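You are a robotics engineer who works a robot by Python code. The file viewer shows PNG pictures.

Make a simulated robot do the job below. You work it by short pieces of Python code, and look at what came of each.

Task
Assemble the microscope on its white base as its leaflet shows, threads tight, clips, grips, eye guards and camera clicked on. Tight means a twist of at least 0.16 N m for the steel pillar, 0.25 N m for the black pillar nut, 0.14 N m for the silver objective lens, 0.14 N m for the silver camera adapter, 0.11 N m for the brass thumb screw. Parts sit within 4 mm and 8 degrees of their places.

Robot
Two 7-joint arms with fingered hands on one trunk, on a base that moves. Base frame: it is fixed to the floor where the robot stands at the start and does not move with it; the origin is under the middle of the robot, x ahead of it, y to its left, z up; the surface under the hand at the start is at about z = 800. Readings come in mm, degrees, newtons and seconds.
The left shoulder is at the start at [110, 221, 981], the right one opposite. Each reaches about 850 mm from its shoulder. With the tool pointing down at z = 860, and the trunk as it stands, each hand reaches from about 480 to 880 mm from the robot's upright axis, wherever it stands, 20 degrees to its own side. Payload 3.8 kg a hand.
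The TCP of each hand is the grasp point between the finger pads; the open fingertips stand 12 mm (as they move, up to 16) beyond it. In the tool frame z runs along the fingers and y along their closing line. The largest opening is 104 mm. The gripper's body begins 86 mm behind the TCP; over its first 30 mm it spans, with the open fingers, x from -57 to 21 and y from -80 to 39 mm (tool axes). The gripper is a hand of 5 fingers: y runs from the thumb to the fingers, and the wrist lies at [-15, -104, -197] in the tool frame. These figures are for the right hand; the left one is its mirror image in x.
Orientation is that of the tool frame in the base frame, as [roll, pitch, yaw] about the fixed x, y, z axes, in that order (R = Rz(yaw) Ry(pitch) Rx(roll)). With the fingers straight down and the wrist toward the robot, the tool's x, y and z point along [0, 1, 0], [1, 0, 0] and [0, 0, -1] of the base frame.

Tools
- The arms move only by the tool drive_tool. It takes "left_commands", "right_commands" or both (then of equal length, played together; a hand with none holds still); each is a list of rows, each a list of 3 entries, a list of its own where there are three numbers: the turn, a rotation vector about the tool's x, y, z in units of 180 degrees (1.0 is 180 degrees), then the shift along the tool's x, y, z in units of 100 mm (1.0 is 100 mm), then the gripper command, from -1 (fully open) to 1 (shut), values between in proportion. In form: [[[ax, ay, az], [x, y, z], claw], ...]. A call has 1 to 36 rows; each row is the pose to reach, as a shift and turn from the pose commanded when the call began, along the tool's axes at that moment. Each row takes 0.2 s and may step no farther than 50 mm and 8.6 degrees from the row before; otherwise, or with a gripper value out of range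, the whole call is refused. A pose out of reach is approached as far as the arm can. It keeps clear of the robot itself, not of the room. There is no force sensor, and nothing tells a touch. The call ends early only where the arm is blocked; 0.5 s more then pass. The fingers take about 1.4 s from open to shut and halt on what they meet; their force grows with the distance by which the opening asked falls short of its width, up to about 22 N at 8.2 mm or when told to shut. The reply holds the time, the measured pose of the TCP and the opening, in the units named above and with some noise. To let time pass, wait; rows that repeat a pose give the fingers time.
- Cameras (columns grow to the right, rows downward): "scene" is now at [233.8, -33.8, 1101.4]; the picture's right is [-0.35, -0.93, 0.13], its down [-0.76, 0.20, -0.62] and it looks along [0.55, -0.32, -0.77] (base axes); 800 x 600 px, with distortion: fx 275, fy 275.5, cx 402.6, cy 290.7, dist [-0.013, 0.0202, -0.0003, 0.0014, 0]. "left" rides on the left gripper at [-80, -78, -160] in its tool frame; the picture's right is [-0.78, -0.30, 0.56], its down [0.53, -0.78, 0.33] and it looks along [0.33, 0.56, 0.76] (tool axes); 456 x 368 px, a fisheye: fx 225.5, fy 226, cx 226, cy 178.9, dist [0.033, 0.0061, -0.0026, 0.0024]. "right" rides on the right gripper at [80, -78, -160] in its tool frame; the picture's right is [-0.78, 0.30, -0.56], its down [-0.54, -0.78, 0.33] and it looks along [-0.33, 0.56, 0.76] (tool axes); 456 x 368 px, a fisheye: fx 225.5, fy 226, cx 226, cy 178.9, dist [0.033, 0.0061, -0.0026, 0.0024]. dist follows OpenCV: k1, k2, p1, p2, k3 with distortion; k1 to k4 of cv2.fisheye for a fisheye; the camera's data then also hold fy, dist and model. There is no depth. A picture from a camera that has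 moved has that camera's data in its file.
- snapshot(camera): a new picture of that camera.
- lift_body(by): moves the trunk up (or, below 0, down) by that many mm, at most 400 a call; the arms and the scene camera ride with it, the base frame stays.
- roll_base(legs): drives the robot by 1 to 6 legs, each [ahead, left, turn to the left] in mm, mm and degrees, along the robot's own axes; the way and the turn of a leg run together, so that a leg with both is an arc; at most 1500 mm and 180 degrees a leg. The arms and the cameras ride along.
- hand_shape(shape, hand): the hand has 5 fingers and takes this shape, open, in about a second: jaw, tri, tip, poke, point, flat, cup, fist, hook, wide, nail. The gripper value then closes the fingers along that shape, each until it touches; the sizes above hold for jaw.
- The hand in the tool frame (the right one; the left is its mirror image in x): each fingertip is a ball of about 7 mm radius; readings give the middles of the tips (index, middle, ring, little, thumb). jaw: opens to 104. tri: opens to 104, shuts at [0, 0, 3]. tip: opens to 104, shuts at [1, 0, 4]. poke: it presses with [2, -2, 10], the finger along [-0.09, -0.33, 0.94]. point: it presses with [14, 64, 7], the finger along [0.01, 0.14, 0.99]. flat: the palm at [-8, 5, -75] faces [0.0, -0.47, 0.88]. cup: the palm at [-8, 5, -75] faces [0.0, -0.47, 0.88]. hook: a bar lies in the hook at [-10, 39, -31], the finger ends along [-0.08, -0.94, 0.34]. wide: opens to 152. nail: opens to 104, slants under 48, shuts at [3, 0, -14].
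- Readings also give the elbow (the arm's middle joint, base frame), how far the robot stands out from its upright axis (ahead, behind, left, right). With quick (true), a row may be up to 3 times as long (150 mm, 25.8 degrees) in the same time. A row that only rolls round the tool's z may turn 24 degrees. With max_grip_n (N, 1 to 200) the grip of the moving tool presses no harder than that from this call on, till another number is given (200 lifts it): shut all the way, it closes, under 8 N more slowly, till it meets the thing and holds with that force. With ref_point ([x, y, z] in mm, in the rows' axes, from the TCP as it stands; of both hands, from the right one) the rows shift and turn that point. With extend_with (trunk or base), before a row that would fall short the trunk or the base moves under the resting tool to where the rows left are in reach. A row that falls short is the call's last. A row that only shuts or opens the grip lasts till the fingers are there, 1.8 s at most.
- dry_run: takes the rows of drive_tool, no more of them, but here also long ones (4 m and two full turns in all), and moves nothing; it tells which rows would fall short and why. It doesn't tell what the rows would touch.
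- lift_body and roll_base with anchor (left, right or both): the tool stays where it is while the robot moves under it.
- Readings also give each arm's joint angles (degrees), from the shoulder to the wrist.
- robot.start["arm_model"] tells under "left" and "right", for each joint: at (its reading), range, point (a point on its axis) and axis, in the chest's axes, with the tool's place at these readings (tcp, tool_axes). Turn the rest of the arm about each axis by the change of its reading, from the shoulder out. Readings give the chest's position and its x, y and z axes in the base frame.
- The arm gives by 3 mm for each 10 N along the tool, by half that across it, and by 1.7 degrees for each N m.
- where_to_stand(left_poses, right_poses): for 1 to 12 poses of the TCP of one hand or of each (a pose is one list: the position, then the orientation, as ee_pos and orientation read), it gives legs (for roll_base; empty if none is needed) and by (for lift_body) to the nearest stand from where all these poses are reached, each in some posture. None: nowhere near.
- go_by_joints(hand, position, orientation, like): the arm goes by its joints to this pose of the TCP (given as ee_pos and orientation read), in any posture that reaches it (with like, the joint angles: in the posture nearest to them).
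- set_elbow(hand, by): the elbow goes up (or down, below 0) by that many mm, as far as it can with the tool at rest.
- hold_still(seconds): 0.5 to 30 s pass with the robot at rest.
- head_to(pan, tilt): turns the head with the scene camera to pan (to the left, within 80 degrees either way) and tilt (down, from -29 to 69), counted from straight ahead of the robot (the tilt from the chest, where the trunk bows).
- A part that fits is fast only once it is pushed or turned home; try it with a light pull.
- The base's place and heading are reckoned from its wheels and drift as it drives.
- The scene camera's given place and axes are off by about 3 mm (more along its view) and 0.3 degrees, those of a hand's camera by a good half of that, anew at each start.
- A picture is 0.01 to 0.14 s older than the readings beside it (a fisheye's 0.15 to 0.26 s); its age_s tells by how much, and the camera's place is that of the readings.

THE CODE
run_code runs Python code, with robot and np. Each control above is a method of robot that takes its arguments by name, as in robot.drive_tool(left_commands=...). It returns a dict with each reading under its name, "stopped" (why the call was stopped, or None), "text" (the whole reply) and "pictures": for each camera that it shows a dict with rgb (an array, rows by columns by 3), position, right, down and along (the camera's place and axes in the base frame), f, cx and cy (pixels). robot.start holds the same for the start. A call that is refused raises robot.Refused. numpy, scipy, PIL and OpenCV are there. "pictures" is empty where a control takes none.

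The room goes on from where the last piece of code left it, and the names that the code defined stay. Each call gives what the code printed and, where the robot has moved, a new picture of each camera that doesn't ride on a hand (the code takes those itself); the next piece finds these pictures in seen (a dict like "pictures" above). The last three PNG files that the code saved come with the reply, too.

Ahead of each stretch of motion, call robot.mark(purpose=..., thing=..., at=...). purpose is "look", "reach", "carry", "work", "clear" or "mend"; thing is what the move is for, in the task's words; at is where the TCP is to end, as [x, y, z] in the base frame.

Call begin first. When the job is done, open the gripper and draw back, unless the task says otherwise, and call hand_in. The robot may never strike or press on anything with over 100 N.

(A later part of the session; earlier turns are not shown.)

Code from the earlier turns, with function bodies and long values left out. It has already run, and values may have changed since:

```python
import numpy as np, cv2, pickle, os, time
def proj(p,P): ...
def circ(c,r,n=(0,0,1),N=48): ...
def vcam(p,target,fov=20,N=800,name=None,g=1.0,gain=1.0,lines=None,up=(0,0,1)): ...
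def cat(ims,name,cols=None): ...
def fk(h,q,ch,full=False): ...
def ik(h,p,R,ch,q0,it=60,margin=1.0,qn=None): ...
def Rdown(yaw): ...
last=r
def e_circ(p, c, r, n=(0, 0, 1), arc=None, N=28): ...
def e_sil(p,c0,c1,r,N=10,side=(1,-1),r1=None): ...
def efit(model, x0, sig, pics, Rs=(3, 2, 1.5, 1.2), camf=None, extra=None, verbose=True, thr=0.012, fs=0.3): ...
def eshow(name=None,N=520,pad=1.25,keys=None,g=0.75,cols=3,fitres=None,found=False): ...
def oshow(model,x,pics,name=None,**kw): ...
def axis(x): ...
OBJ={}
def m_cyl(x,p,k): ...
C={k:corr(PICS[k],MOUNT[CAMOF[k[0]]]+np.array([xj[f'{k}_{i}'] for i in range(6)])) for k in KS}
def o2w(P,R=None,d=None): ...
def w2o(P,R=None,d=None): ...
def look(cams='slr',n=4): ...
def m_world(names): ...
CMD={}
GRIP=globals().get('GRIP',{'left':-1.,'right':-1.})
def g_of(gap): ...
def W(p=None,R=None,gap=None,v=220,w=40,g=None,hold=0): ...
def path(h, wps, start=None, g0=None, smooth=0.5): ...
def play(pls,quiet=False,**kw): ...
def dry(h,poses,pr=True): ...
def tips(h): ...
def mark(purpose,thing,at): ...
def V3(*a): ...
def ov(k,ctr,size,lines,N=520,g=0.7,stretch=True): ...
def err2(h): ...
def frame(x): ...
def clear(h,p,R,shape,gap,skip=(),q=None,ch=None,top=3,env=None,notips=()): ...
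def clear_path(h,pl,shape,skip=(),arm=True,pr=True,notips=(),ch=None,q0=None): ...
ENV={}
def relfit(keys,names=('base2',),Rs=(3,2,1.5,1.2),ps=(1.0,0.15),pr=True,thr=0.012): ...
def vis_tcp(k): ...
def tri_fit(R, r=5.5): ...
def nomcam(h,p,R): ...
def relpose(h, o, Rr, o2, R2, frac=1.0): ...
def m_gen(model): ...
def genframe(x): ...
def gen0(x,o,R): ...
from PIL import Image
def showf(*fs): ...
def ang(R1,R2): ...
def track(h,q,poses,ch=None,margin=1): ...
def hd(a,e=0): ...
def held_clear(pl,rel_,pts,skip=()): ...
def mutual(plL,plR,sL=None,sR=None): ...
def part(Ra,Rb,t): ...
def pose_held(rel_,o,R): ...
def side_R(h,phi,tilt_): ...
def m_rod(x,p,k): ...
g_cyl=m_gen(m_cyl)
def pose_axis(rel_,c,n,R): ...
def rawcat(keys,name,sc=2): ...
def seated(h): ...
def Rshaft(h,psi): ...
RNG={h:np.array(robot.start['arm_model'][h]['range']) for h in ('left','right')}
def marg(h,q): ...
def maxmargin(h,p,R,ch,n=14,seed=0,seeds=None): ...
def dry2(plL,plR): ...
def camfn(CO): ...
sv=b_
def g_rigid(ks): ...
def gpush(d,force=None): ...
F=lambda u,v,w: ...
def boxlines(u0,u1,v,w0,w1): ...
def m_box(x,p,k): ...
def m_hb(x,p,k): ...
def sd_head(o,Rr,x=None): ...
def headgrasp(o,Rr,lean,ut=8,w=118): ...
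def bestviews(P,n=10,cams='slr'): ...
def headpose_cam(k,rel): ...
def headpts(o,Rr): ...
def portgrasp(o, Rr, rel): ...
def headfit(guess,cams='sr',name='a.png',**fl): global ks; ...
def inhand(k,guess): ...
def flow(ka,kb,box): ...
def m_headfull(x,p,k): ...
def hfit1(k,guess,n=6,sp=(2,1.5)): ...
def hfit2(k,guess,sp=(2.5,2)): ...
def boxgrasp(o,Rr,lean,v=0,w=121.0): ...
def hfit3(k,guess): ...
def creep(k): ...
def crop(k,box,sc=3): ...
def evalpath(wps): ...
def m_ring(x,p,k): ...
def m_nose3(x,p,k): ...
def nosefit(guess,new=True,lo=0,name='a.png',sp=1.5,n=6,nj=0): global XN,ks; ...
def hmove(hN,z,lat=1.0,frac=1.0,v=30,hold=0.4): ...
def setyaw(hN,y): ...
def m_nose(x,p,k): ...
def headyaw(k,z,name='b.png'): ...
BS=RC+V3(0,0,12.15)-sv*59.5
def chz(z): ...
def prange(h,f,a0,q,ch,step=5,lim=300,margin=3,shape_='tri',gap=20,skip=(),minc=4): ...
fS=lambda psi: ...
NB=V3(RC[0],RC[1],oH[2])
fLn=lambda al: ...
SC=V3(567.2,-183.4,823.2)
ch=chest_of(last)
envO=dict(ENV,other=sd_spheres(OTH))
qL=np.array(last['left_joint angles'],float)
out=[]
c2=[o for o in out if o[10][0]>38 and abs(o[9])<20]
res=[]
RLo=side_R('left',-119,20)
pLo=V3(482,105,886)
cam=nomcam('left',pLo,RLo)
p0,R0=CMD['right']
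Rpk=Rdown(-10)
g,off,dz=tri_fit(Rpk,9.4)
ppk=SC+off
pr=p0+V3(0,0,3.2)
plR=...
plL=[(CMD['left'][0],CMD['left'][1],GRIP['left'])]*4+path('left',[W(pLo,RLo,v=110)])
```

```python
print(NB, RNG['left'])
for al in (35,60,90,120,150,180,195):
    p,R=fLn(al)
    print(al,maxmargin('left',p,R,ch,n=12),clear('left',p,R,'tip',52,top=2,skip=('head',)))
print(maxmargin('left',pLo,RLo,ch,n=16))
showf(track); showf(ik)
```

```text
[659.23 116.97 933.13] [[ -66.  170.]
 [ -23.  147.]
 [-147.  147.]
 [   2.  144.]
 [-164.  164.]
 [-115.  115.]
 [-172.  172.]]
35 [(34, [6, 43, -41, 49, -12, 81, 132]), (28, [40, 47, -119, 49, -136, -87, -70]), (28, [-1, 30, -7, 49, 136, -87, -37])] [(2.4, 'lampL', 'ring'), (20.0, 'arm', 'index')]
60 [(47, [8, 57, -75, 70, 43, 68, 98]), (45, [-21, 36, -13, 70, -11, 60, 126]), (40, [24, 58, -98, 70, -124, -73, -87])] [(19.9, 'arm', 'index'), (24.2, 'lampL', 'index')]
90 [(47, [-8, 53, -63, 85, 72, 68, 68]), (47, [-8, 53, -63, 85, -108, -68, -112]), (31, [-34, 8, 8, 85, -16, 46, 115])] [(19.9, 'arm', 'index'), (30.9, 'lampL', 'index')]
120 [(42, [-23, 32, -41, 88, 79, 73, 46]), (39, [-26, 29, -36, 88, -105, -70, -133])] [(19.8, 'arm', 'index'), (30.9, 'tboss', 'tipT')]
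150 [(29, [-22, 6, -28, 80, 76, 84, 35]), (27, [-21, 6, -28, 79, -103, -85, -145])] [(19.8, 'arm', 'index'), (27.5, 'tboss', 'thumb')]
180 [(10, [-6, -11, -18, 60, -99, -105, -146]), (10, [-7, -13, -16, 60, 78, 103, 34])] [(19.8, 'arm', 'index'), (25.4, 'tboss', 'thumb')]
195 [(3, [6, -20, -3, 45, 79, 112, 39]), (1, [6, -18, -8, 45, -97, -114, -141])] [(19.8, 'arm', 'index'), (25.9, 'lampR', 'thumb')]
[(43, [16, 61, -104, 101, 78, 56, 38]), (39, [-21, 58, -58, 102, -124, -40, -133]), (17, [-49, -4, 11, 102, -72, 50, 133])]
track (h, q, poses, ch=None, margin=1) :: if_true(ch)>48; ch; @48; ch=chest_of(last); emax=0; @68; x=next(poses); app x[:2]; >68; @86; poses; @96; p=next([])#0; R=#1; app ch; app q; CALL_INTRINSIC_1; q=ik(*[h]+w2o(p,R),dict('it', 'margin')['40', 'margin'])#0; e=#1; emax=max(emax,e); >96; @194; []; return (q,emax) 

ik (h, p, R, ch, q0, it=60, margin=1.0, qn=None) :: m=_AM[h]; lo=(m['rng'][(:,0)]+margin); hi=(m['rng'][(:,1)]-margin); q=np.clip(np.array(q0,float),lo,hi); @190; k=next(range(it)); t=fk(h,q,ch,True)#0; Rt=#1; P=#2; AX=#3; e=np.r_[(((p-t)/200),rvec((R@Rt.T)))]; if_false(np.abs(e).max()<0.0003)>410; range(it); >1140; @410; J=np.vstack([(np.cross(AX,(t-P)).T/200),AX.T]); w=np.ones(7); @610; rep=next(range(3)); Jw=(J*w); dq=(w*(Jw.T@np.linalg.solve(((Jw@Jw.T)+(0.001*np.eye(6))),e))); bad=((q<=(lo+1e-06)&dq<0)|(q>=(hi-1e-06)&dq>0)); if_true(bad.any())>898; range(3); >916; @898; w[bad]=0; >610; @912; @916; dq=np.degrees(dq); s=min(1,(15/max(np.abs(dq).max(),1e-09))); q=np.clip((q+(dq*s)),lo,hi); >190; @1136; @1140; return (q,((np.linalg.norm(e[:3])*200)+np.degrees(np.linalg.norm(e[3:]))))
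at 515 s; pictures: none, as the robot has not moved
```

```python
def jpath(h,qa,qb,n,g):
    out=[]
    for t in np.linspace(0,1,n+1)[1:]:
        s=t*t*(3-2*t)*0.5+0.5*t
        q=qa+(qb-qa)*s
        p,R=o2w(*fk(h,q,ch)); out.append((p,R,g,q))
    return out
qL=np.array(last['left_joint angles'],float)
pf,Rf=o2w(*fk('left',qL,ch)); print(pf-CMD['left'][0],ang(Rf,CMD['left'][1]))
for seed in ([-21,58,-58,102,-124,-40,-133],[-31,53,-45,102,-132,-33,-127],[-5,62,-80,102,-110,-50,-138]):
    qb,e=ik('left',*w2o(pLo,RLo),ch,np.array(seed,float),80,margin=4)
    jp=jpath('left',qL,qb,18,GRIP['left'])
    print(qb.round(),e)
    for p,R,g,q in jp[::2]:
        print('  ',p.round(),R[:,2].round(2),clear('left',p,R,'tri',52,q=q,top=2))
    dry('left',[x[:2] for x in jp])
```

```text
[-0.62 -0.51 -0.33] 0.10126017041829716
[ -21.   58.  -58.  102. -123.  -40. -133.] 0.01678734115458643
   [601. 212. 931.] [-0.86 -0.49  0.11] [(52.0, 'arm', 'thumb'), (54.8, 'head', 'thumb')]
   [588. 216. 886.] [-0.88 -0.47 -0.04] [(28.2, 'base', 'index'), (28.5, 'desk', 'middle')]
   [576. 217. 838.] [-0.87 -0.44 -0.21] [(-13.4, 'desk', 'middle'), (3.7, 'base', 'index')]
   [566. 212. 797.] [-0.83 -0.42 -0.38] [(-24.6, 'desk', 'ring'), (1.8, 'base', 'palm')]
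   [557. 195. 775.] [-0.74 -0.44 -0.5 ] [(-27.6, 'desk', 'palm'), (-2.3, 'base', 'index')]
   [544. 170. 776.] [-0.65 -0.52 -0.56] [(-27.3, 'desk', 'palm'), (-7.9, 'base', 'index')]
   [527. 142. 798.] [-0.57 -0.62 -0.54] [(-23.8, 'desk', 'middle'), (-14.2, 'base', 'index')]
   [507. 120. 834.] [-0.51 -0.72 -0.47] [(-9.8, 'base', 'tipM'), (1.5, 'desk', 'little')]
   [489. 108. 871.] [-0.47 -0.8  -0.38] [(29.1, 'base', 'little'), (34.9, 'desk', 'little')]
left dry: left hand would fall short: row 14, 15, 16, 17, 18 (row 14: joint 7 at its end (1 is at the shoulder); short by 21.0 mm and 8.0 degrees; another posture of the arm reaches the last pose; with extend_with the robot looks for a place from which the rows are in reach)
[ -30.   54.  -46.  102. -134.  -35. -127.] 0.0003200391274059801
   [600. 212. 931.] [-0.87 -0.49  0.11] [(52.1, 'arm', 'thumb'), (54.9, 'head', 'thumb')]
   [585. 215. 885.] [-0.89 -0.46 -0.04] [(27.4, 'desk', 'middle'), (27.6, 'base', 'index')]
   [571. 216. 836.] [-0.88 -0.43 -0.21] [(-15.2, 'desk', 'middle'), (4.2, 'base', 'index')]
   [560. 208. 795.] [-0.83 -0.41 -0.37] [(-24.2, 'desk', 'ring'), (2.5, 'base', 'palm')]
   [550. 189. 773.] [-0.75 -0.44 -0.49] [(-29.9, 'desk', 'palm'), (-0.8, 'base', 'index')]
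   [539. 163. 775.] [-0.65 -0.52 -0.55] [(-29.1, 'desk', 'palm'), (-8.5, 'base', 'index')]
   [523. 136. 798.] [-0.57 -0.63 -0.53] [(-24.0, 'desk', 'middle'), (-15.1, 'base', 'index')]
   [506. 117. 834.] [-0.5  -0.73 -0.46] [(-8.1, 'base', 'middle'), (1.7, 'desk', 'little')]
   [489. 107. 871.] [-0.47 -0.8  -0.38] [(28.9, 'base', 'little'), (35.1, 'desk', 'little')]
left dry: left hand would fall short: row 14, 15, 16, 17, 18 (row 14: the arm would meet the robot's body; short by 22.0 mm and 7.0 degrees; another posture of the arm reaches the last pose; with extend_with the robot looks for a place from which the rows are in reach)
[  -3.   61.  -80.  102. -111.  -47. -139.] 0.0006332914645612801
   [602. 212. 931.] [-0.86 -0.49  0.1 ] [(51.6, 'arm', 'thumb'), (54.3, 'head', 'thumb')]
   [591. 215. 886.] [-0.88 -0.48 -0.04] [(27.6, 'base', 'index'), (28.9, 'desk', 'middle')]
   [581. 217. 838.] [-0.86 -0.45 -0.22] [(-12.4, 'desk', 'middle'), (1.5, 'base', 'index')]
   [574. 213. 798.] [-0.81 -0.43 -0.39] [(-23.5, 'desk', 'ring'), (-1.9, 'base', 'index')]
   [565. 197. 776.] [-0.73 -0.45 -0.51] [(-25.6, 'desk', 'palm'), (-6.6, 'base', 'index')]
   [552. 172. 776.] [-0.64 -0.51 -0.57] [(-25.4, 'desk', 'palm'), (-10.9, 'base', 'index')]
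   [532. 144. 798.] [-0.56 -0.61 -0.56] [(-24.0, 'desk', 'middle'), (-15.9, 'base', 'index')]
   [510. 121. 833.] [-0.5  -0.72 -0.48] [(-10.1, 'base', 'tipM'), (1.8, 'desk', 'little')]
   [490. 108. 871.] [-0.47 -0.8  -0.39] [(28.8, 'base', 'little'), (35.0, 'desk', 'little')]
left dry: left hand would fall short: row 14, 15, 16, 17, 18 (row 14: the arm would meet the robot's body; short by 9.0 mm and 3.0 degrees; another posture of the arm reaches the last pose; with extend_with the robot looks for a place from which the rows are in reach)
at 515 s; pictures: scene
```

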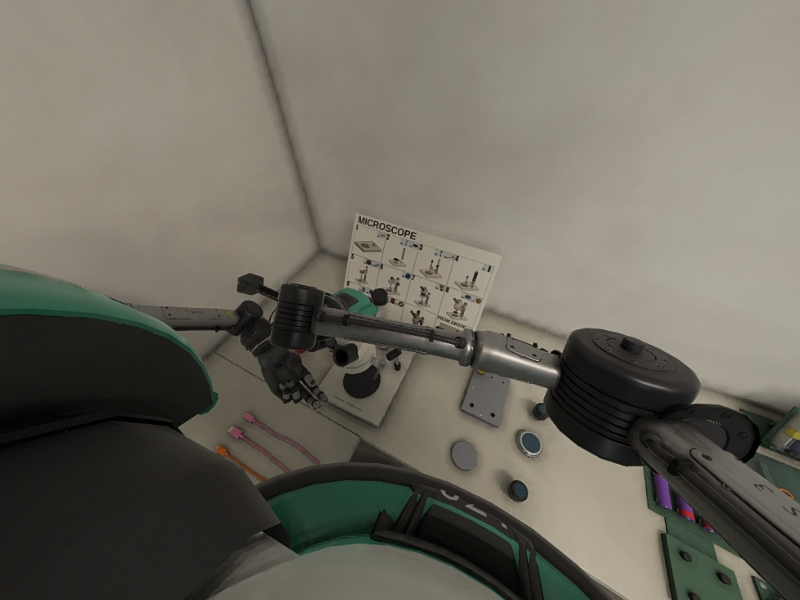

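```python
t,Rt,P_,AX=fk('left',qL,ch,True); print('q7 axis in tool',Rt.T@AX[6], Rt.T@(P_[6]-t), 'forearm',AX[4].round(2))
qA,e=ik('left',*w2o(pLo,RLo),ch,np.array([0,60,-85,101,70,50,40.]),80,margin=4); print(qA.round(),e)
qB,e=ik('left',*w2o(pLo,RLo),ch,np.array([-3,61,-80,102,-111,-47,-139.]),80,margin=4); print(qB.round(),e)
def jpath3(h,qa,qm,qb,n,g):
    out=[]
    for t in np.linspace(0,1,n+1)[1:]:
        s=t*t*(3-2*t)*0.5+0.5*t
        q=qa+(qb-qa)*s+qm*4*s*(1-s)
        p,R=o2w(*fk(h,q,ch)); out.append((p,R,g,q))
    return out
rng=np.random.default_rng(1)
best={}
for nm,qb in (('A',qA),('B',qB)):
    cands=[]
    for i in range(500):
        qm=rng.normal(size=7)*np.array([18,15,18,18,20,15,15])
        jp=jpath3('left',qL,qm,qb,10,0)
        if min(marg('left',x[3]) for x in jp)<10: continue
        ps=[CMD['left']]+[x[:2] for x in jp]
        L=sum(np.linalg.norm(a[0]-b[0]) for a,b in zip(ps,ps[1:])); A_=sum(ang(a[1],b[1]) for a,b in zip(ps,ps[1:]))
        cands.append((L/2+A_,L,A_,qm,jp))
    cands.sort(key=lambda c:c[0]); n=0; best[nm]=[]
    for c in cands:
        w=min(clear('left',x[0],x[1],'tri',52,q=x[3],top=1)[0] for x in c[4])
        if w[0]>28:
            print(nm,np.round(c[:3]),c[3].round(),w); best[nm].append(c); n+=1
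            if n>=5: break
```

```text
q7 axis in tool [-0.  -0.6 -0.8] [  15.01  -71.37 -153.35] forearm [-0.37  0.53  0.76]
[  1.  61. -85. 102.  71.  49.  41.] 0.00024274986163151072
[  -3.   61.  -80.  102. -111.  -47. -139.] 0.02226237705397238
A [382. 210. 277.] [ -3.  13.   1.   0. -14.   7. -16.] (39.2, 'base', 'little')
A [390. 234. 272.] [-16.   1.   8.  12.   9.  -3.   9.] (29.4, 'arm', 'thumb')
A [390. 220. 280.] [ 23.   8. -29.   4. -19.  -4.   1.] (39.2, 'base', 'little')
A [392. 244. 270.] [  3.   6.  -5.  -9. -18.  23. -26.] (30.9, 'arm', 'little')
A [394. 240. 274.] [-18.  10.   5.   8.  -7.   3.   4.] (39.2, 'base', 'little')
B [355. 489. 110.] [-10.  14. -15.  30.  22. -10.  -3.] (37.9, 'desk', 'middle')
B [634. 962. 153.] [-32.   4.  -6.  21. -21.  15.   2.] (31.2, 'desk', 'middle')
at 515 s; pictures: none, as the robot has not moved
```

```python
def sweep(a0,a1,n): return [fLn(a) for a in np.linspace(a0,a1,n)]
for nm,qb in (('A',qA),('B',qB)):
    for c in best[nm][:2]:
        jp=jpath3('left',qL,c[3],qb,16,0)
        ps=[x[:2] for x in jp]
        pre=(fLn(70)[0]+hd(70)*70,fLn(70)[1])
        seq=ps+[pre]+sweep(70,40,3)+sweep(50,190,15)
        print(nm,len(seq)); dry('left',seq)
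for x in jpath3('left',qL,best['A'][0][3],qA,12,0): print(x[0].round(),x[1][:,2].round(2),nomcam('left',x[0],x[1])['position'].round(),clear('left',x[0],x[1],'tri',52,q=x[3],top=1))
```

```text
A 35
left dry: left hand would fall short: row 30, 31, 32, 33, 34, 35 (row 30: the arm would meet the robot's body; short by 0.0 mm and 13.0 degrees; the last pose is in reach with the trunk moved by -350.0 mm; with extend_with the robot looks for a place from which the rows are in reach)
A 35
left dry: left hand would fall short: row 30, 31, 32, 33, 34, 35 (row 30: the arm would meet the robot's body; short by 0.0 mm and 13.0 degrees; the last pose is in reach with the trunk moved by -350.0 mm; with extend_with the robot looks for a place from which the rows are in reach)
B 35
left dry: left hand would fall short: row 8, 9, 10, 11, 12, 13, 14, 15, 16, 17, 18, 19, 20, 21, 22, 23, 24, 25, 26, 27, 28, 29, 30, 31, 32, 33, 34, 35 (row 8: the arm would meet the robot's body; short by 5.0 mm and 4.0 degrees; the last pose is in reach with the trunk moved by -350.0 mm; with extend_with the robot looks for a place from which the rows are in reach)
B 35
left dry: left hand would fall short: row 9, 10, 11, 12, 13, 14, 15, 16, 17, 18, 19, 20, 21, 22, 23, 24, 25, 26, 27, 28, 29, 30, 31, 32, 33, 34, 35 (row 9: the arm would meet the robot's body; short by 14.0 mm and 5.0 degrees; the last pose is in reach with the trunk moved by -350.0 mm; with extend_with the robot looks for a place from which the rows are in reach)
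[603. 220. 951.] [-0.79 -0.58  0.17] [795. 242. 979.] [(56.3, 'arm', 'tipT')]
[598. 228. 953.] [-0.7  -0.69  0.18] [789. 269. 962.] [(60.0, 'arm', 'tipT')]
[594. 231. 955.] [-0.55 -0.82  0.16] [776. 301. 942.] [(59.3, 'arm', 'tipT')]
[590. 228. 953.] [-0.37 -0.93  0.09] [751. 334. 920.] [(54.8, 'arm', 'tipT')]
[587. 220. 948.] [-0.16 -0.99 -0.03] [710. 363. 901.] [(48.8, 'arm', 'tipT')]
[582. 208. 939.] [ 0.02 -0.98 -0.2 ] [653. 383. 890.] [(47.2, 'arm', 'tipT')]
[573. 194. 926.] [ 0.1  -0.91 -0.41] [585. 386. 895.] [(60.3, 'head', 'tipT')]
[558. 177. 913.] [ 0.05 -0.81 -0.58] [522. 369. 918.] [(45.9, 'arm', 'little')]
[538. 159. 902.] [-0.11 -0.74 -0.66] [478. 337. 953.] [(38.5, 'arm', 'little')]
[517. 139. 894.] [-0.29 -0.73 -0.61] [461. 301. 987.] [(46.0, 'arm', 'little')]
[497. 120. 889.] [-0.41 -0.77 -0.48] [ 464.  271. 1009.] [(48.8, 'base', 'little')]
[482. 105. 886.] [-0.46 -0.82 -0.34] [ 473.  250. 1016.] [(39.2, 'base', 'little')]
at 515 s; pictures: scene
```

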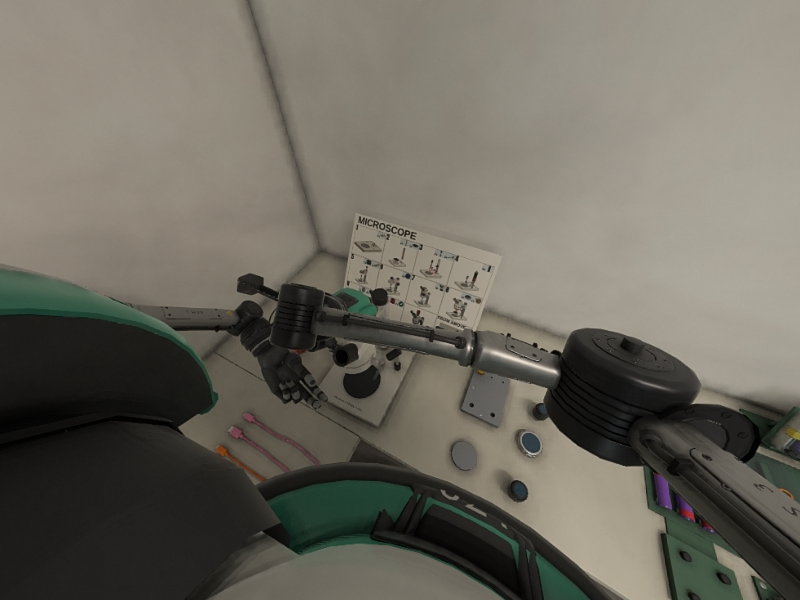

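```python
qmA=best['A'][0][3]
def jwps(h,qa,qm,qb,s0,s1,n,w=39):
    out=[]
    for s in np.linspace(s0,s1,n+1)[1:]:
        q=qa+(qb-qa)*s+qm*4*s*(1-s)
        p,R=o2w(*fk(h,q,ch)); out.append(W(p,R,w=w))
    return out
qL0=qL.copy()
plL=path('left',jwps('left',qL0,qmA,qA,0,0.45,8),smooth=0.4)
print(len(plL),len(plR))
plL=[(CMD['left'][0],CMD['left'][1],GRIP['left'])]*1+plL
clear_path('left',plL,'tri'); mutual(plL,plR); dry2(plL,plR)
mark('clear','head',pr+V3(0,0,55))
play({'right':plR[:2]},quiet=True); print(last['right_finger_gap'])
mark('reach','brass thumb screw',ppk)
play({'right':plR[2:],'left':plL[1:]})
ks=look('slr'); print(ks); rawcat(ks[1:],'lr.png',2)
```

```text
14 18
left clear [(46.5, 'arm', 'tipT', 14), (51.2, 'head', 'tipT', 0), (65.9, 'desk', 'cam', 14), (70.3, 'base', 'middle', 0), (87.0, 'cam', 'cam', 7)] ik 0.0 rows 15
mutual (72.8, 1, (np.int64(21), np.int64(21)))
dry2: every row is in reach
86.4
r t 521.1 p [ 564.97 -184.06  868.29] z [-0.004, -0.001, -1.0] yaw -9.9 err [-1.5  -0.79 -0.64] [-0.06  0.21  0.1 ] gap 40.7 q [59, 33, -102, 88, 28, -34, 56] elb [187, -260, 1234]
l t 521.1 p [584.44 214.45 943.19] z [-0.055, -0.992, -0.115] yaw 176.0 err [-0.16  0.47 -0.86] [0.15 0.02 0.24] gap 52.1 q [13, 81, -82, 91, -3, 70, -70] elb [631, 504, 1300]
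['s181', 'l181', 'r181']
at 521 s; pictures: scene, lr.png
```

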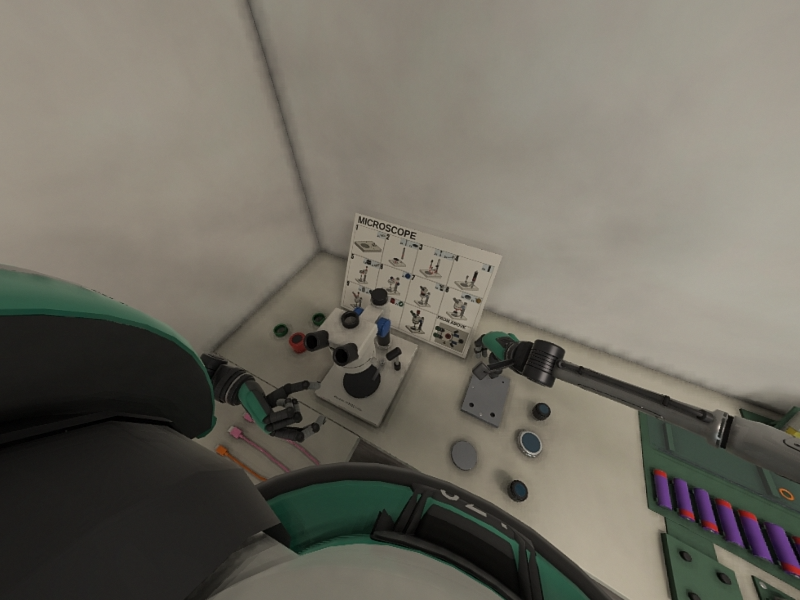

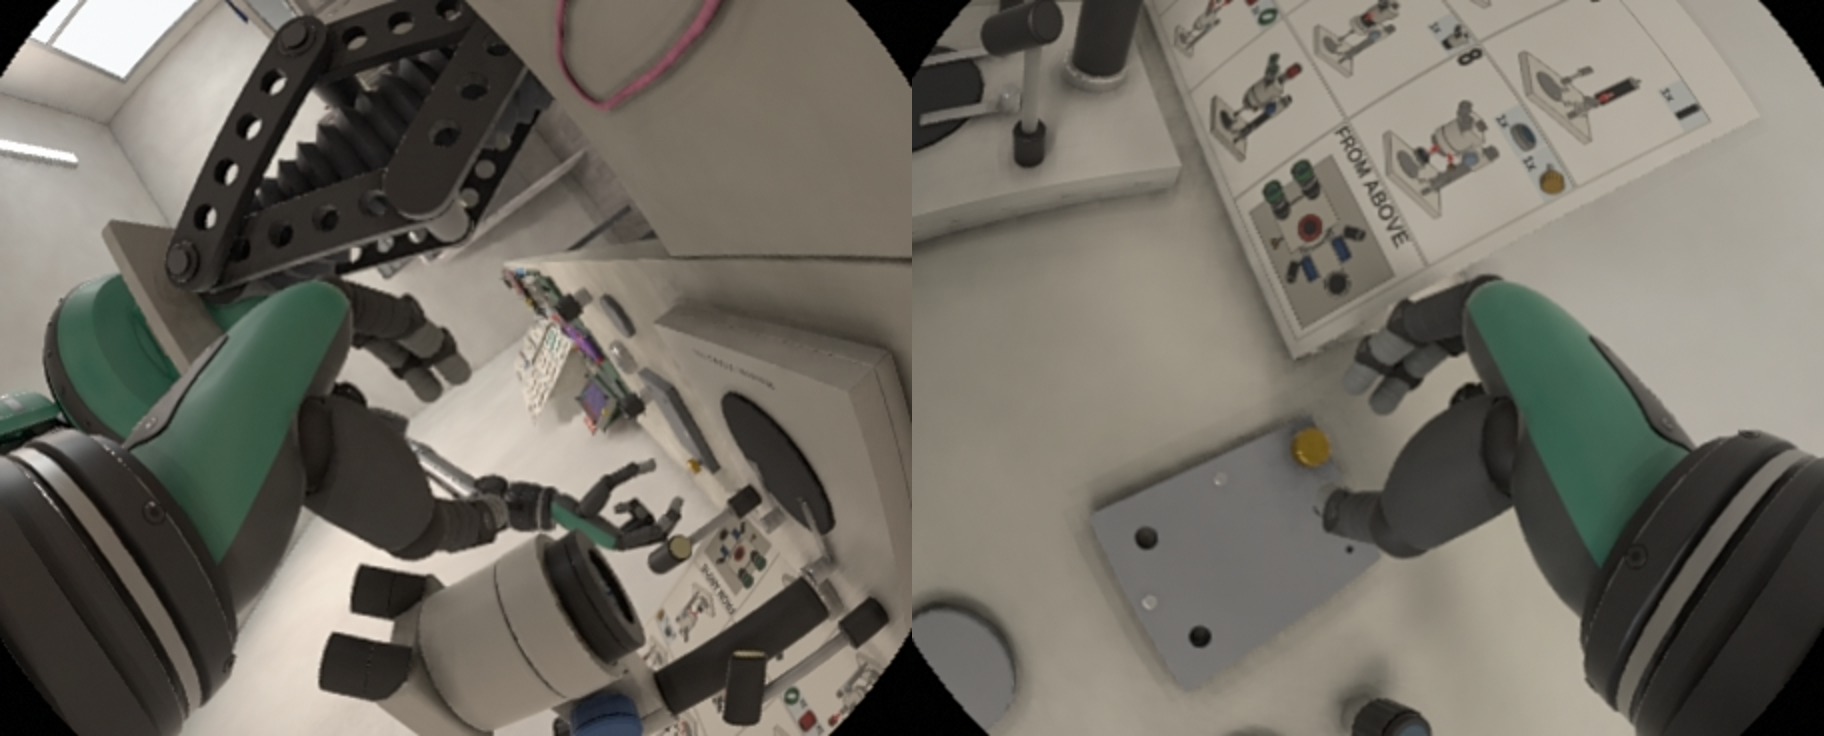

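```python
relfit(['r181'],names=('base2','holder'))
relfit(['l181'],names=('base2','sleeve'))
relfit(['s181'],names=('base2','holder','ep2','cam'))
x0=dict(OBJ['screw'][1])
xs=efit(m_cyl,x0,{'x':2,'y':2},{'r181':C['r181']})
ims=eshow(None)
print(vis_tcp('r181')[0]-CMD['right'][0])
ims.append(ov('l181',NB,110,[circ(NB,38),circ(NB,24)]))
ims.append(ov('l181',NB,110,[]))
ims.append(ov('l181',SC,60,[]))
im=Image.fromarray(C['r181']['rgb'].astype(np.uint8)).crop((150,30,340,180)).resize((760,600),Image.LANCZOS).rotate(-115,expand=True).resize((700,700))
cat(ims,'a.png',2); im.save('b.png')
```

```text
r181 [-0.03 -0.38  1.13  0.02  0.1   0.14] n 81 / 176 med 0.13
l181 [-0.04  0.68 -1.17  0.12 -0.11 -0.02] n 95 / 140 med 0.16
s181 [-0.93  0.15  0.21  0.05  0.03  0.04] n 178 / 269 med 0.16
x=567.28±0.12 y=-182.66±0.14
   {'r181': (27, 28, 0.21)}
[-2.78  0.53 -0.77]
at 521 s; pictures: a.png, b.png
```

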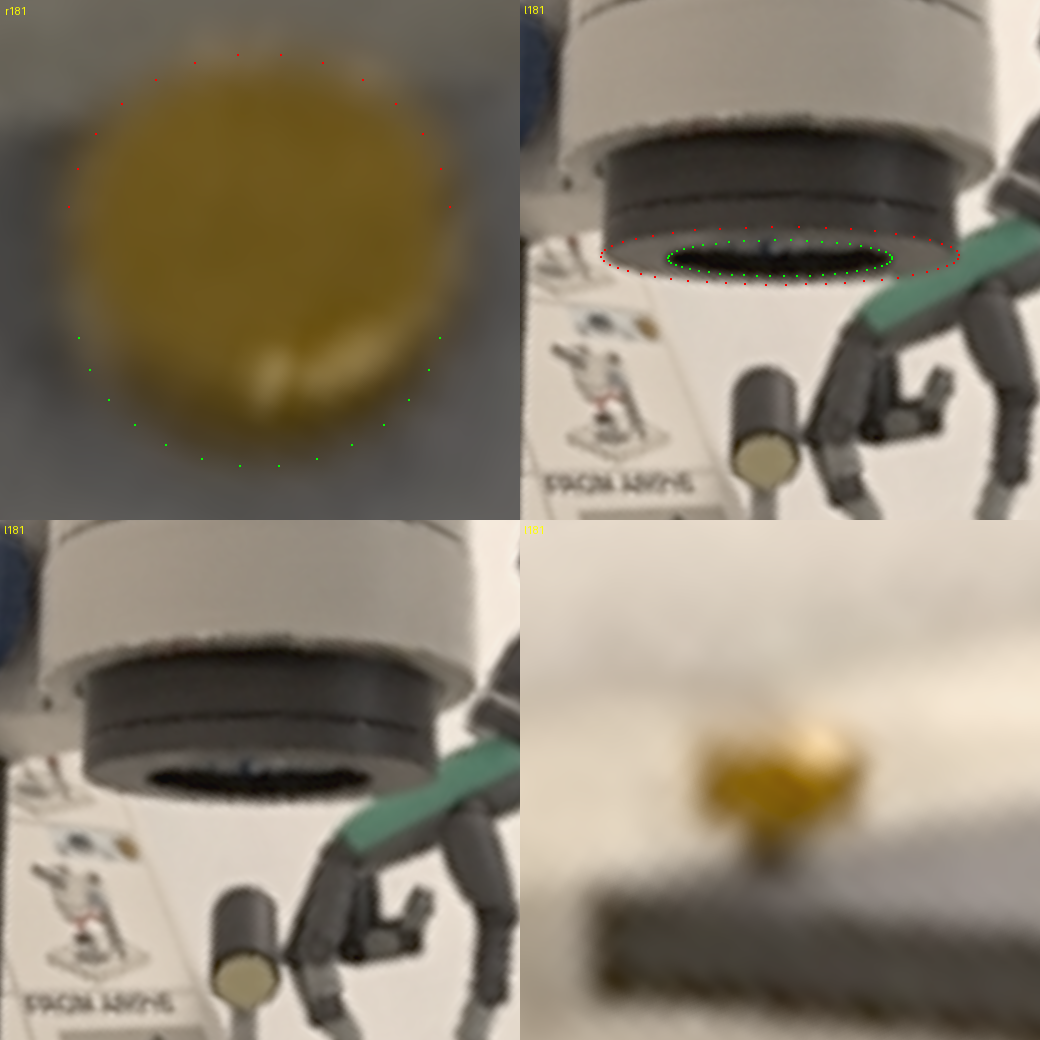

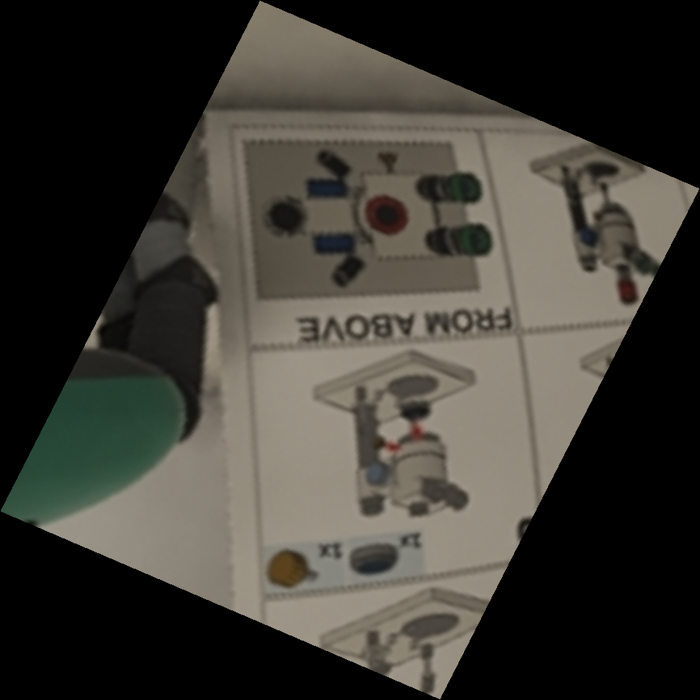

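```python
SC=V3(567.3,-182.9,823.2)
ppk=SC+off+V3(2.4,-0.3,0.3)
plR=path('right',[W(ppk,Rpk,gap=32,v=90,hold=0.3)],smooth=0.4)
clear_path('right',plR,'tri',skip=('screw',))
play({'right':plR})
ks=look('r'); relfit(ks,names=('base2','holder')); print(vis_tcp(ks[0])[0]-(SC+off), tips('right'))
cat([ov(ks[0],SC,70,[]),ov(look('l')[0],SC,70,[])],'a.png')
```

```text
right clear [(5.7, 'holder', 'tipM', 4), (16.2, 'desk', 'tipM', 4), (17.9, 'leaflet', 'middle', 4), (111.1, 'ep2', 'thumb', 3), (124.0, 'lens', 'thumb', 4)] ik 0.0 rows 6
r t 522.4 p [ 567.26 -182.25  827.69] z [-0.004, -0.001, -1.0] yaw -9.9 err [-1.71  0.82  0.46] [-0.06  0.21  0.1 ] gap 31.3 q [55, 28, -102, 79, 25, -30, 56] elb [198, -242, 1213]
r182 [-0.99 -0.13 -0.71 -0.09  0.05  0.07] n 79 / 176 med 0.13
[0.92 1.12 2.22] [[  8.6  22.6   3.4]
 [ -8.3  23.    3.3]
 [-25.5  -7.  -55.6]
 [-36.3  -8.2 -62.6]
 [ -1.1 -24.3   3. ]]
at 522 s; pictures: scene, a.png
```

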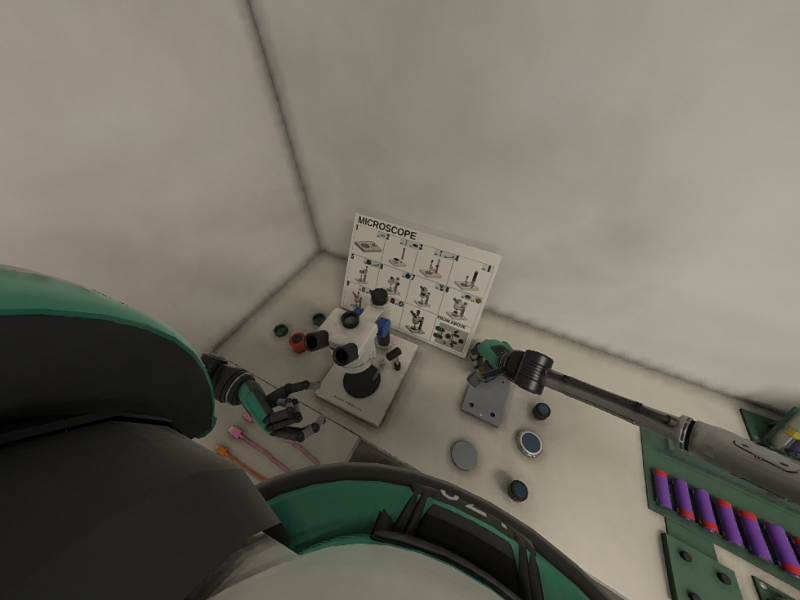

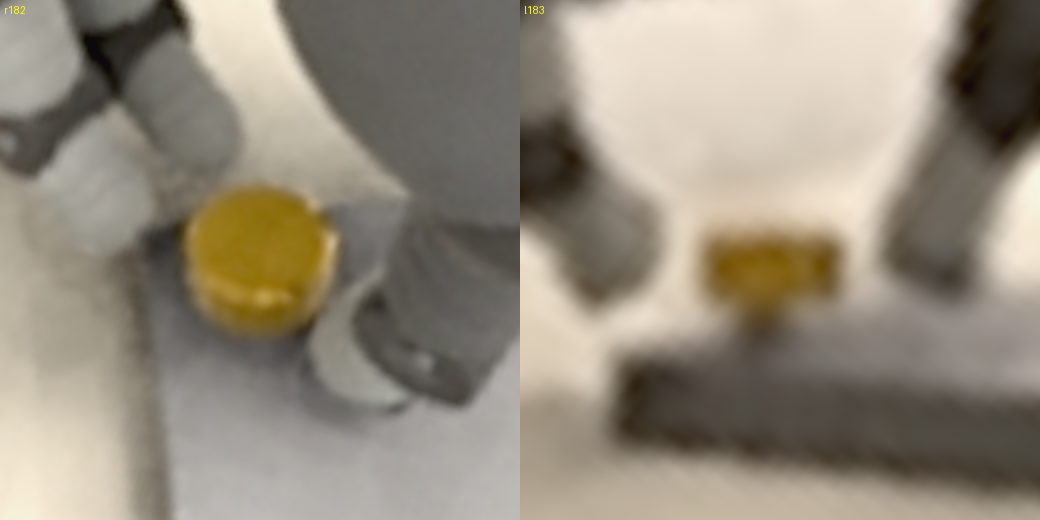

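```python
ppk=ppk+V3(-0.7,-0.8,-2.4)
play({'right':[(ppk,Rpk,g_of(27)),(ppk,Rpk,g_of(24)),(ppk,Rpk,1.0)]},max_grip_n=14)
print(tips('right'))
ks=look('rl'); relfit(ks[:1],names=('base2','holder')); print(vis_tcp(ks[0])[0]-(SC+off))
cat([ov(k,SC,70,[]) for k in ks],'a.png')
```

```text
r t 524.4 p [ 567.66 -182.45  825.49] z [-0.004, -0.003, -1.0] yaw -9.9 err [-0.61  1.42  0.66] [-0.16  0.23  0.1 ] gap 12.3 q [54, 28, -102, 78, 25, -30, 56] elb [198, -241, 1213]
[[  9.   10.7   4.1]
 [ -8.7  13.1   4.2]
 [-24.5  -6.4 -59.2]
 [-36.3  -7.6 -66.3]
 [  0.  -14.3   2.9]]
r184 [-1.53  0.85  0.07 -0.1   0.06  0.17] n 77 / 176 med 0.15
[ 0.45  0.5  -1.81]
at 524 s; pictures: scene, a.png
```

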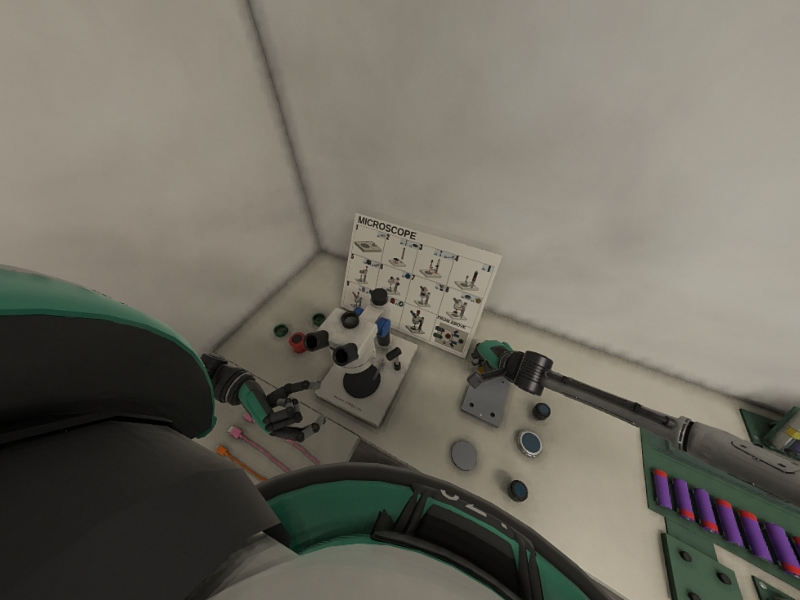

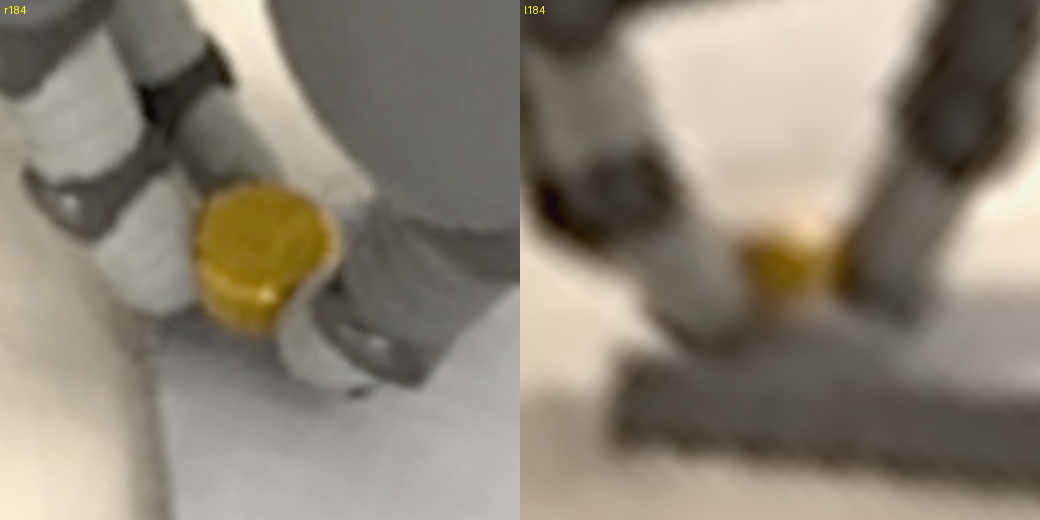

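```python
Rs_=Rshaft('right',120)
pst=BS-sv*42
mid=V3(540,-70,950)
plR=path('right',[W(ppk+V3(0,0,28),v=70),W(ppk+V3(-4,8,60),v=150),W(mid,part(Rpk,Rs_,0.55),v=170,w=36),W(pst-sv*30,Rs_,v=170,w=36),W(pst,Rs_,v=80,hold=0.4)],smooth=0.5)
plL=path('left',jwps('left',qL0,qmA,qA,0.45,1,10)[:-1]+[W(pLo,RLo,w=39,hold=0.4)],smooth=0.4)
print(len(plL),len(plR))
clear_path('right',plR,'tri',skip=('screw',)); clear_path('left',plL,'tri'); mutual(plL,plR); dry2(plL,plR)
held_clear(plR[2:],(V3(0,0,0),np.eye(3)),lambda o,R:o+np.outer(np.linspace(0,27,6),R[:,2]),skip=('screw',))
dry('right',[x[:2] for x in plR[::2]]+[(BS-sv*24,Rshaft('right',a)) for a in (120,100,80,60,40,20,0,-20,-40,-60,-80,-100,-110,-60,0,60,120,140,150)])
```

```text
28 23
right clear [(4.9, 'holder', 'tipM', 0), (16.9, 'desk', 'tipM', 0), (23.8, 'leaflet', 'middle', 0), (31.2, 'tboss', 'tipM', 20), (35.7, 'arm', 'tipM', 20)] ik 0.0 rows 23
left clear [(38.1, 'arm', 'little', 13), (39.2, 'base', 'little', 25), (45.2, 'head', 'little', 14), (48.9, 'desk', 'little', 25), (66.7, 'tboss', 'middle', 18)] ik 0.1 rows 28
mutual (57.3, 22, (np.int64(8), np.int64(17)))
dry2: every row is in reach
held [(11.3, 'holder', 0), (15.0, 'tboss', 18), (19.5, 'arm', 20), (23.3, 'desk', 0)]
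right dry: every row is in reach
at 524 s; pictures: scene
```

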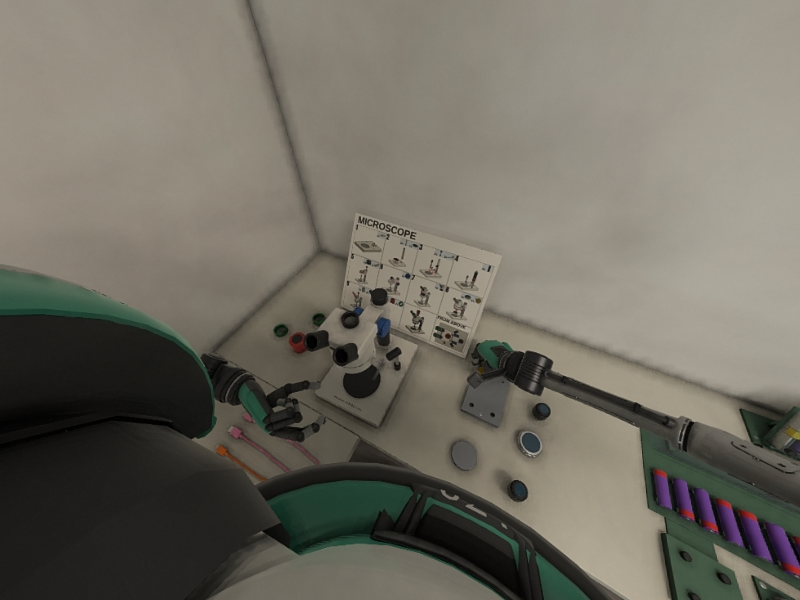

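```python
mark('carry','brass thumb screw',BS-sv*24)
play({'right':plR,'left':plL})
del ENV['screw']; SCOBJ=OBJ.pop('screw')
print(tips('right'))
ks=look('slr'); print(ks); rawcat(ks[1:],'lr.png',2)
cat([ov(k,BS-sv*18,80,[]) for k in ks],'a.png')
```

```text
r t 530.1 p [584.52  49.75 964.39] z [0.737, 0.676, 0.0] yaw -47.5 err [ 0.29  1.17 -0.19] [-0.   -0.    0.14] gap 11.4 q [-1, 10, -51, 70, 1, 46, 70] elb [106, -41, 1081]
l t 530.1 p [480.22 105.49 885.69] z [-0.457, -0.823, -0.337] yaw -29.1 err [-1.78  0.49 -0.31] [-0.36 -0.03 -0.13] gap 52.1 q [6, 61, -92, 102, 74, 52, 40] elb [600, 474, 1208]
[[  9.   10.7   4.1]
 [-10.2  12.2   4.2]
 [-25.2  -4.1 -65.9]
 [-37.3  -6.7 -70.8]
 [ -0.2 -14.4   2.2]]
['s185', 'l185', 'r185']
at 530 s; pictures: scene, lr.png, a.png
```

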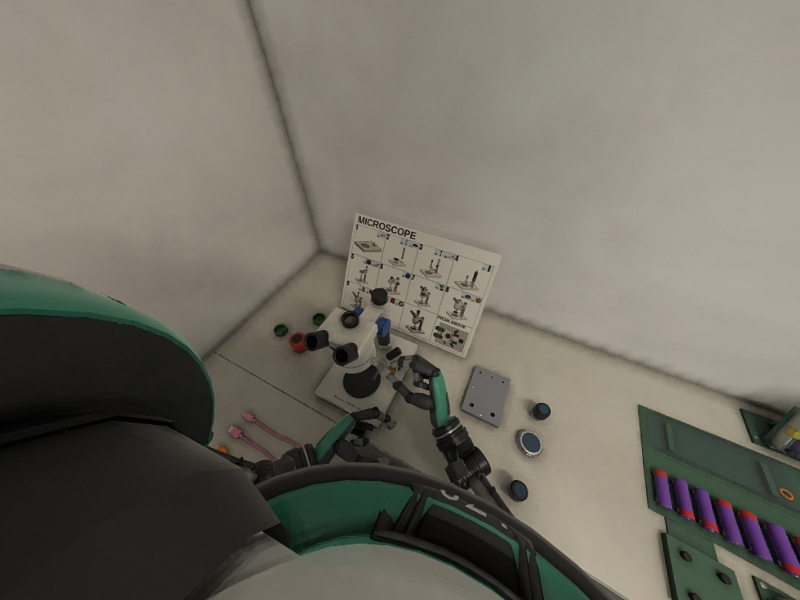

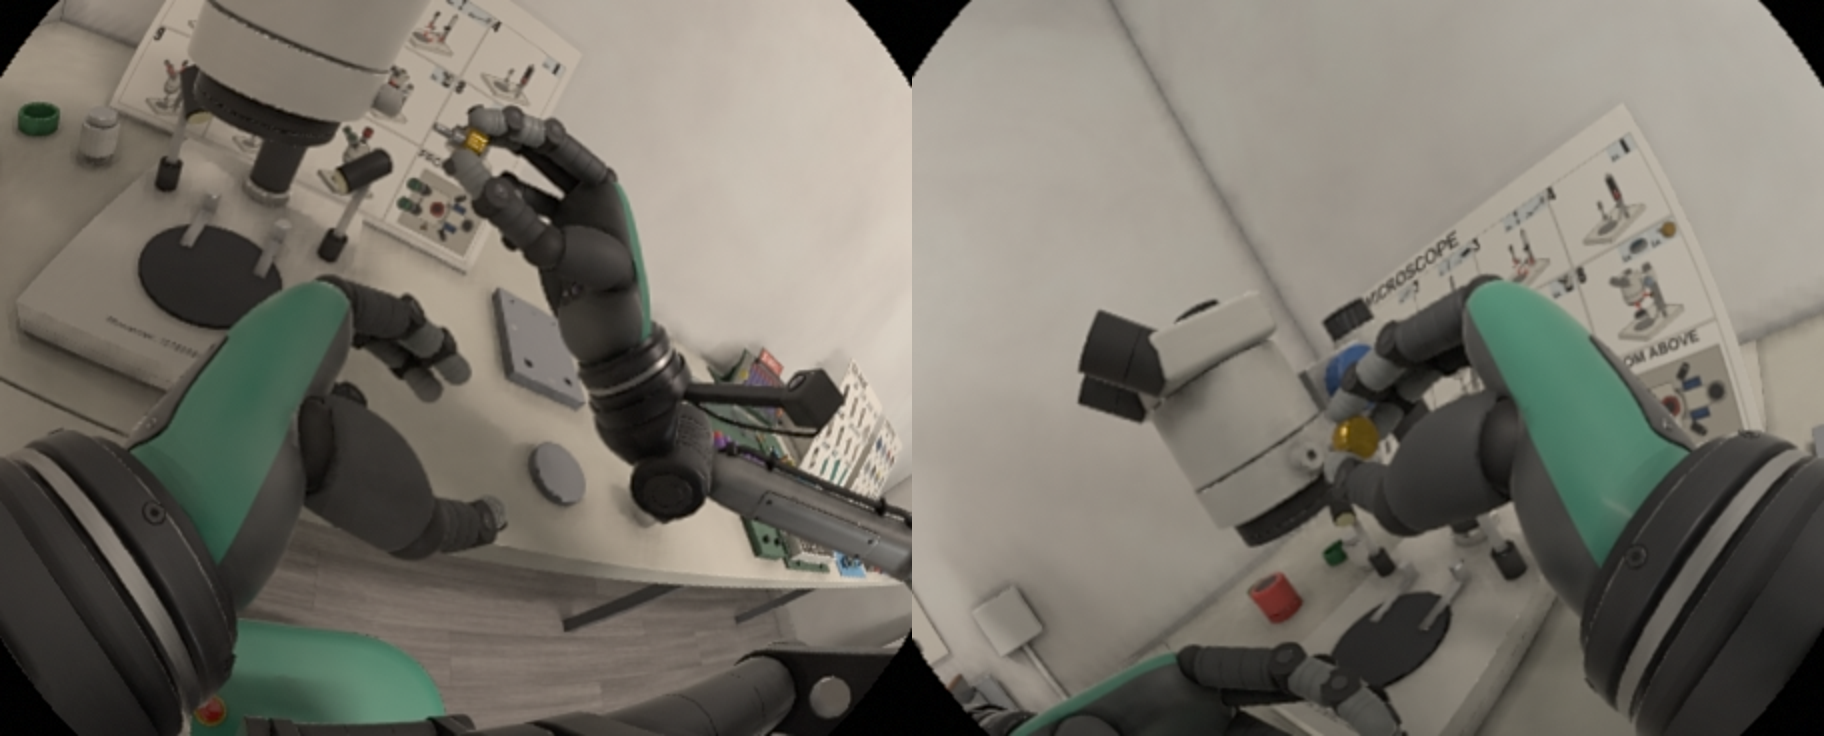

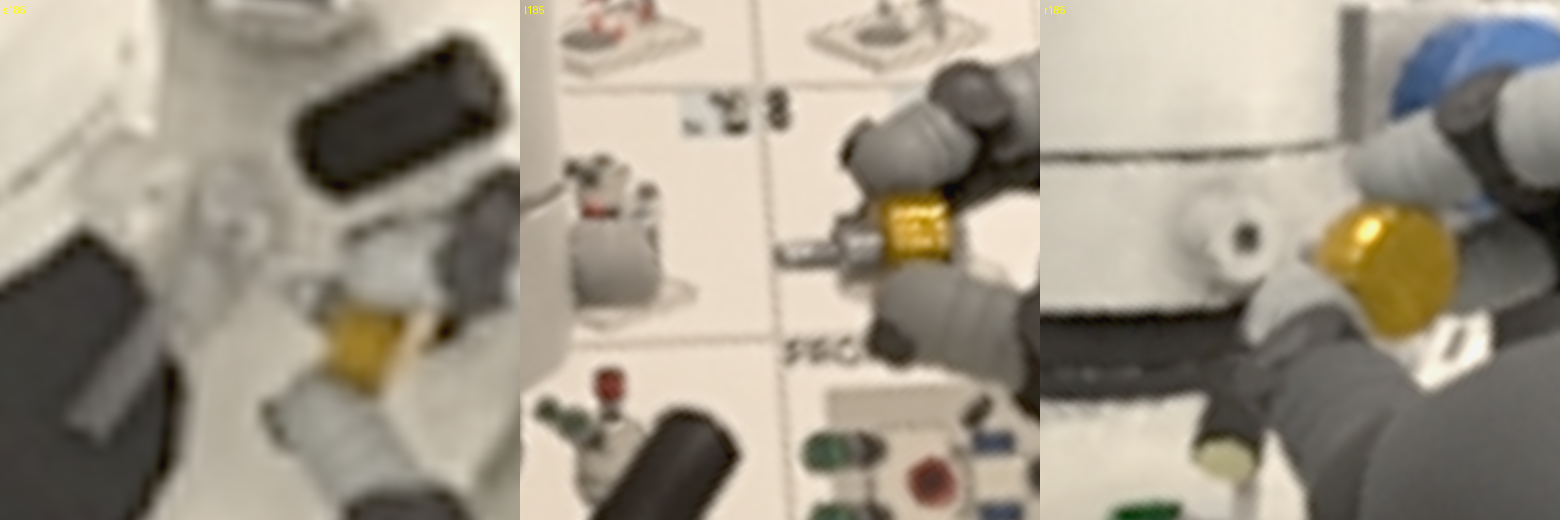

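```python
relfit(['l185','r185'],names=('base2','sleeve','lampL','lampR'))
relfit(['s185'],names=('base2','holder','ep2','cam'))
print(vis_tcp('r185')[0]-CMD['right'][0],vis_tcp('l185')[0]-CMD['left'][0])
c0=BS-sv*32
cat([ov(k,c0,45,[],N=620,g=1.0) for k in ks],'a.png')
cat([ov(k,BS,45,[circ(BS,7.3,sv),circ(BS,2.5,sv,16),circ(BS+sv*12,7.3,sv)],N=620,g=1.6) for k in ks],'b.png')
showf(m_gen); showf(gen0); showf(genframe); showf(vcam)
```

```text
l185 [ 2.11  1.43 -2.36 -0.21 -0.1   0.14] n 162 / 258 med 0.19
r185 [-0.56  0.17 -0.92 -0.11  0.11 -0.05] n 117 / 258 med 0.19
s185 [-0.4   0.4   0.17  0.05  0.    0.05] n 193 / 269 med 0.16
[-0.46  0.23  1.67] [-1.61  2.15  0.02]
m_gen (model) :: m={o0=x['F']#0; R0=#1; R=(Rot.from_rotvec(np.radians([x['a'],x['b'],x['c']])).as_matrix()@R0); o=(o0+V3(x['dx'],x['dy'],x['dz'])); pl=dict(p,position=(R.T@(p['position']-o))); E=model(dict(x,x=0,y=0,z=0,yaw=0,tx=0,ty=0),pl,k); @320; P=next(E)#0; T=#1; app (((P@R.T)+o),(T@R.T)); >320; @396; E; return []}; return m 

gen0 (x, o, R) :: return dict(x,F=(np.array(o,float),R),dx=0,dy=0,dz=0,a=0,b=0,c=0) 

genframe (x) :: return ((x['F'][0]+V3(x['dx'],x['dy'],x['dz'])),(Rot.from_rotvec(np.radians([x['a'],x['b'],x['c']])).as_matrix()@x['F'][1])) 

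vcam (p, target, fov=20, N=800, name=None, g=1.0, gain=1.0, lines=None, up=(0, 0, 1)) :: a=(np.array(target,float)-p['position']); a=(a/=np.linalg.norm(a)); r=np.cross(a,up); r=(r/=np.linalg.norm(r)); d=np.cross(a,r); f=((N/2)/np.tan(np.radians((fov/2)))); u=np.meshgrid((np.arange(N)-(N/2)),(np.arange(N)-(N/2)))#0; v=#1; P=(((p['position']+(a*f))+(u[(Ellipsis, None)]*r))+(v[(Ellipsis, None)]*d)); m=proj(p,P).astype(np.float32); img=np.clip(cv2.remap(p['rgb'].astype(np.float32),m[(Ellipsis, 0)],m[(Ellipsis, 1)],cv2.INTER_CUBIC),0,255); q=dict(rgb=img,position=p['position'],right=r,down=d,along=a,f=f,fy=f,cx=(N/2),cy=(N/2),dist=np.zeros(5),model='radial'); im=Image.fromarray(gam(img,g,gain)); if_none(lines)>1302; dr=ImageDraw.Draw(im); cols=[]+((255, 0, 0), (0, 255, 0), (0, 255, 255), (255, 0, 255), (255, 255, 0), (255, 128, 0)); @1112; i=next(enumerate(lines))#0; L=#1; @1198; X=next(proj(q,np.asarray(L,float)))#0; Y=#1; dr.rectangle([(X-0.5),(Y-0.5),(X+0.5),(Y+0.5)],fill=cols[(i%6)]); >1198; @1290; proj(q,np.asarray(L,float)); >1112; @1298; enumerate(lines); @1302; if_false(name)>1350; im.save(name); @1350; q['im']=im; return q
at 530 s; pictures: a.png, b.png
```

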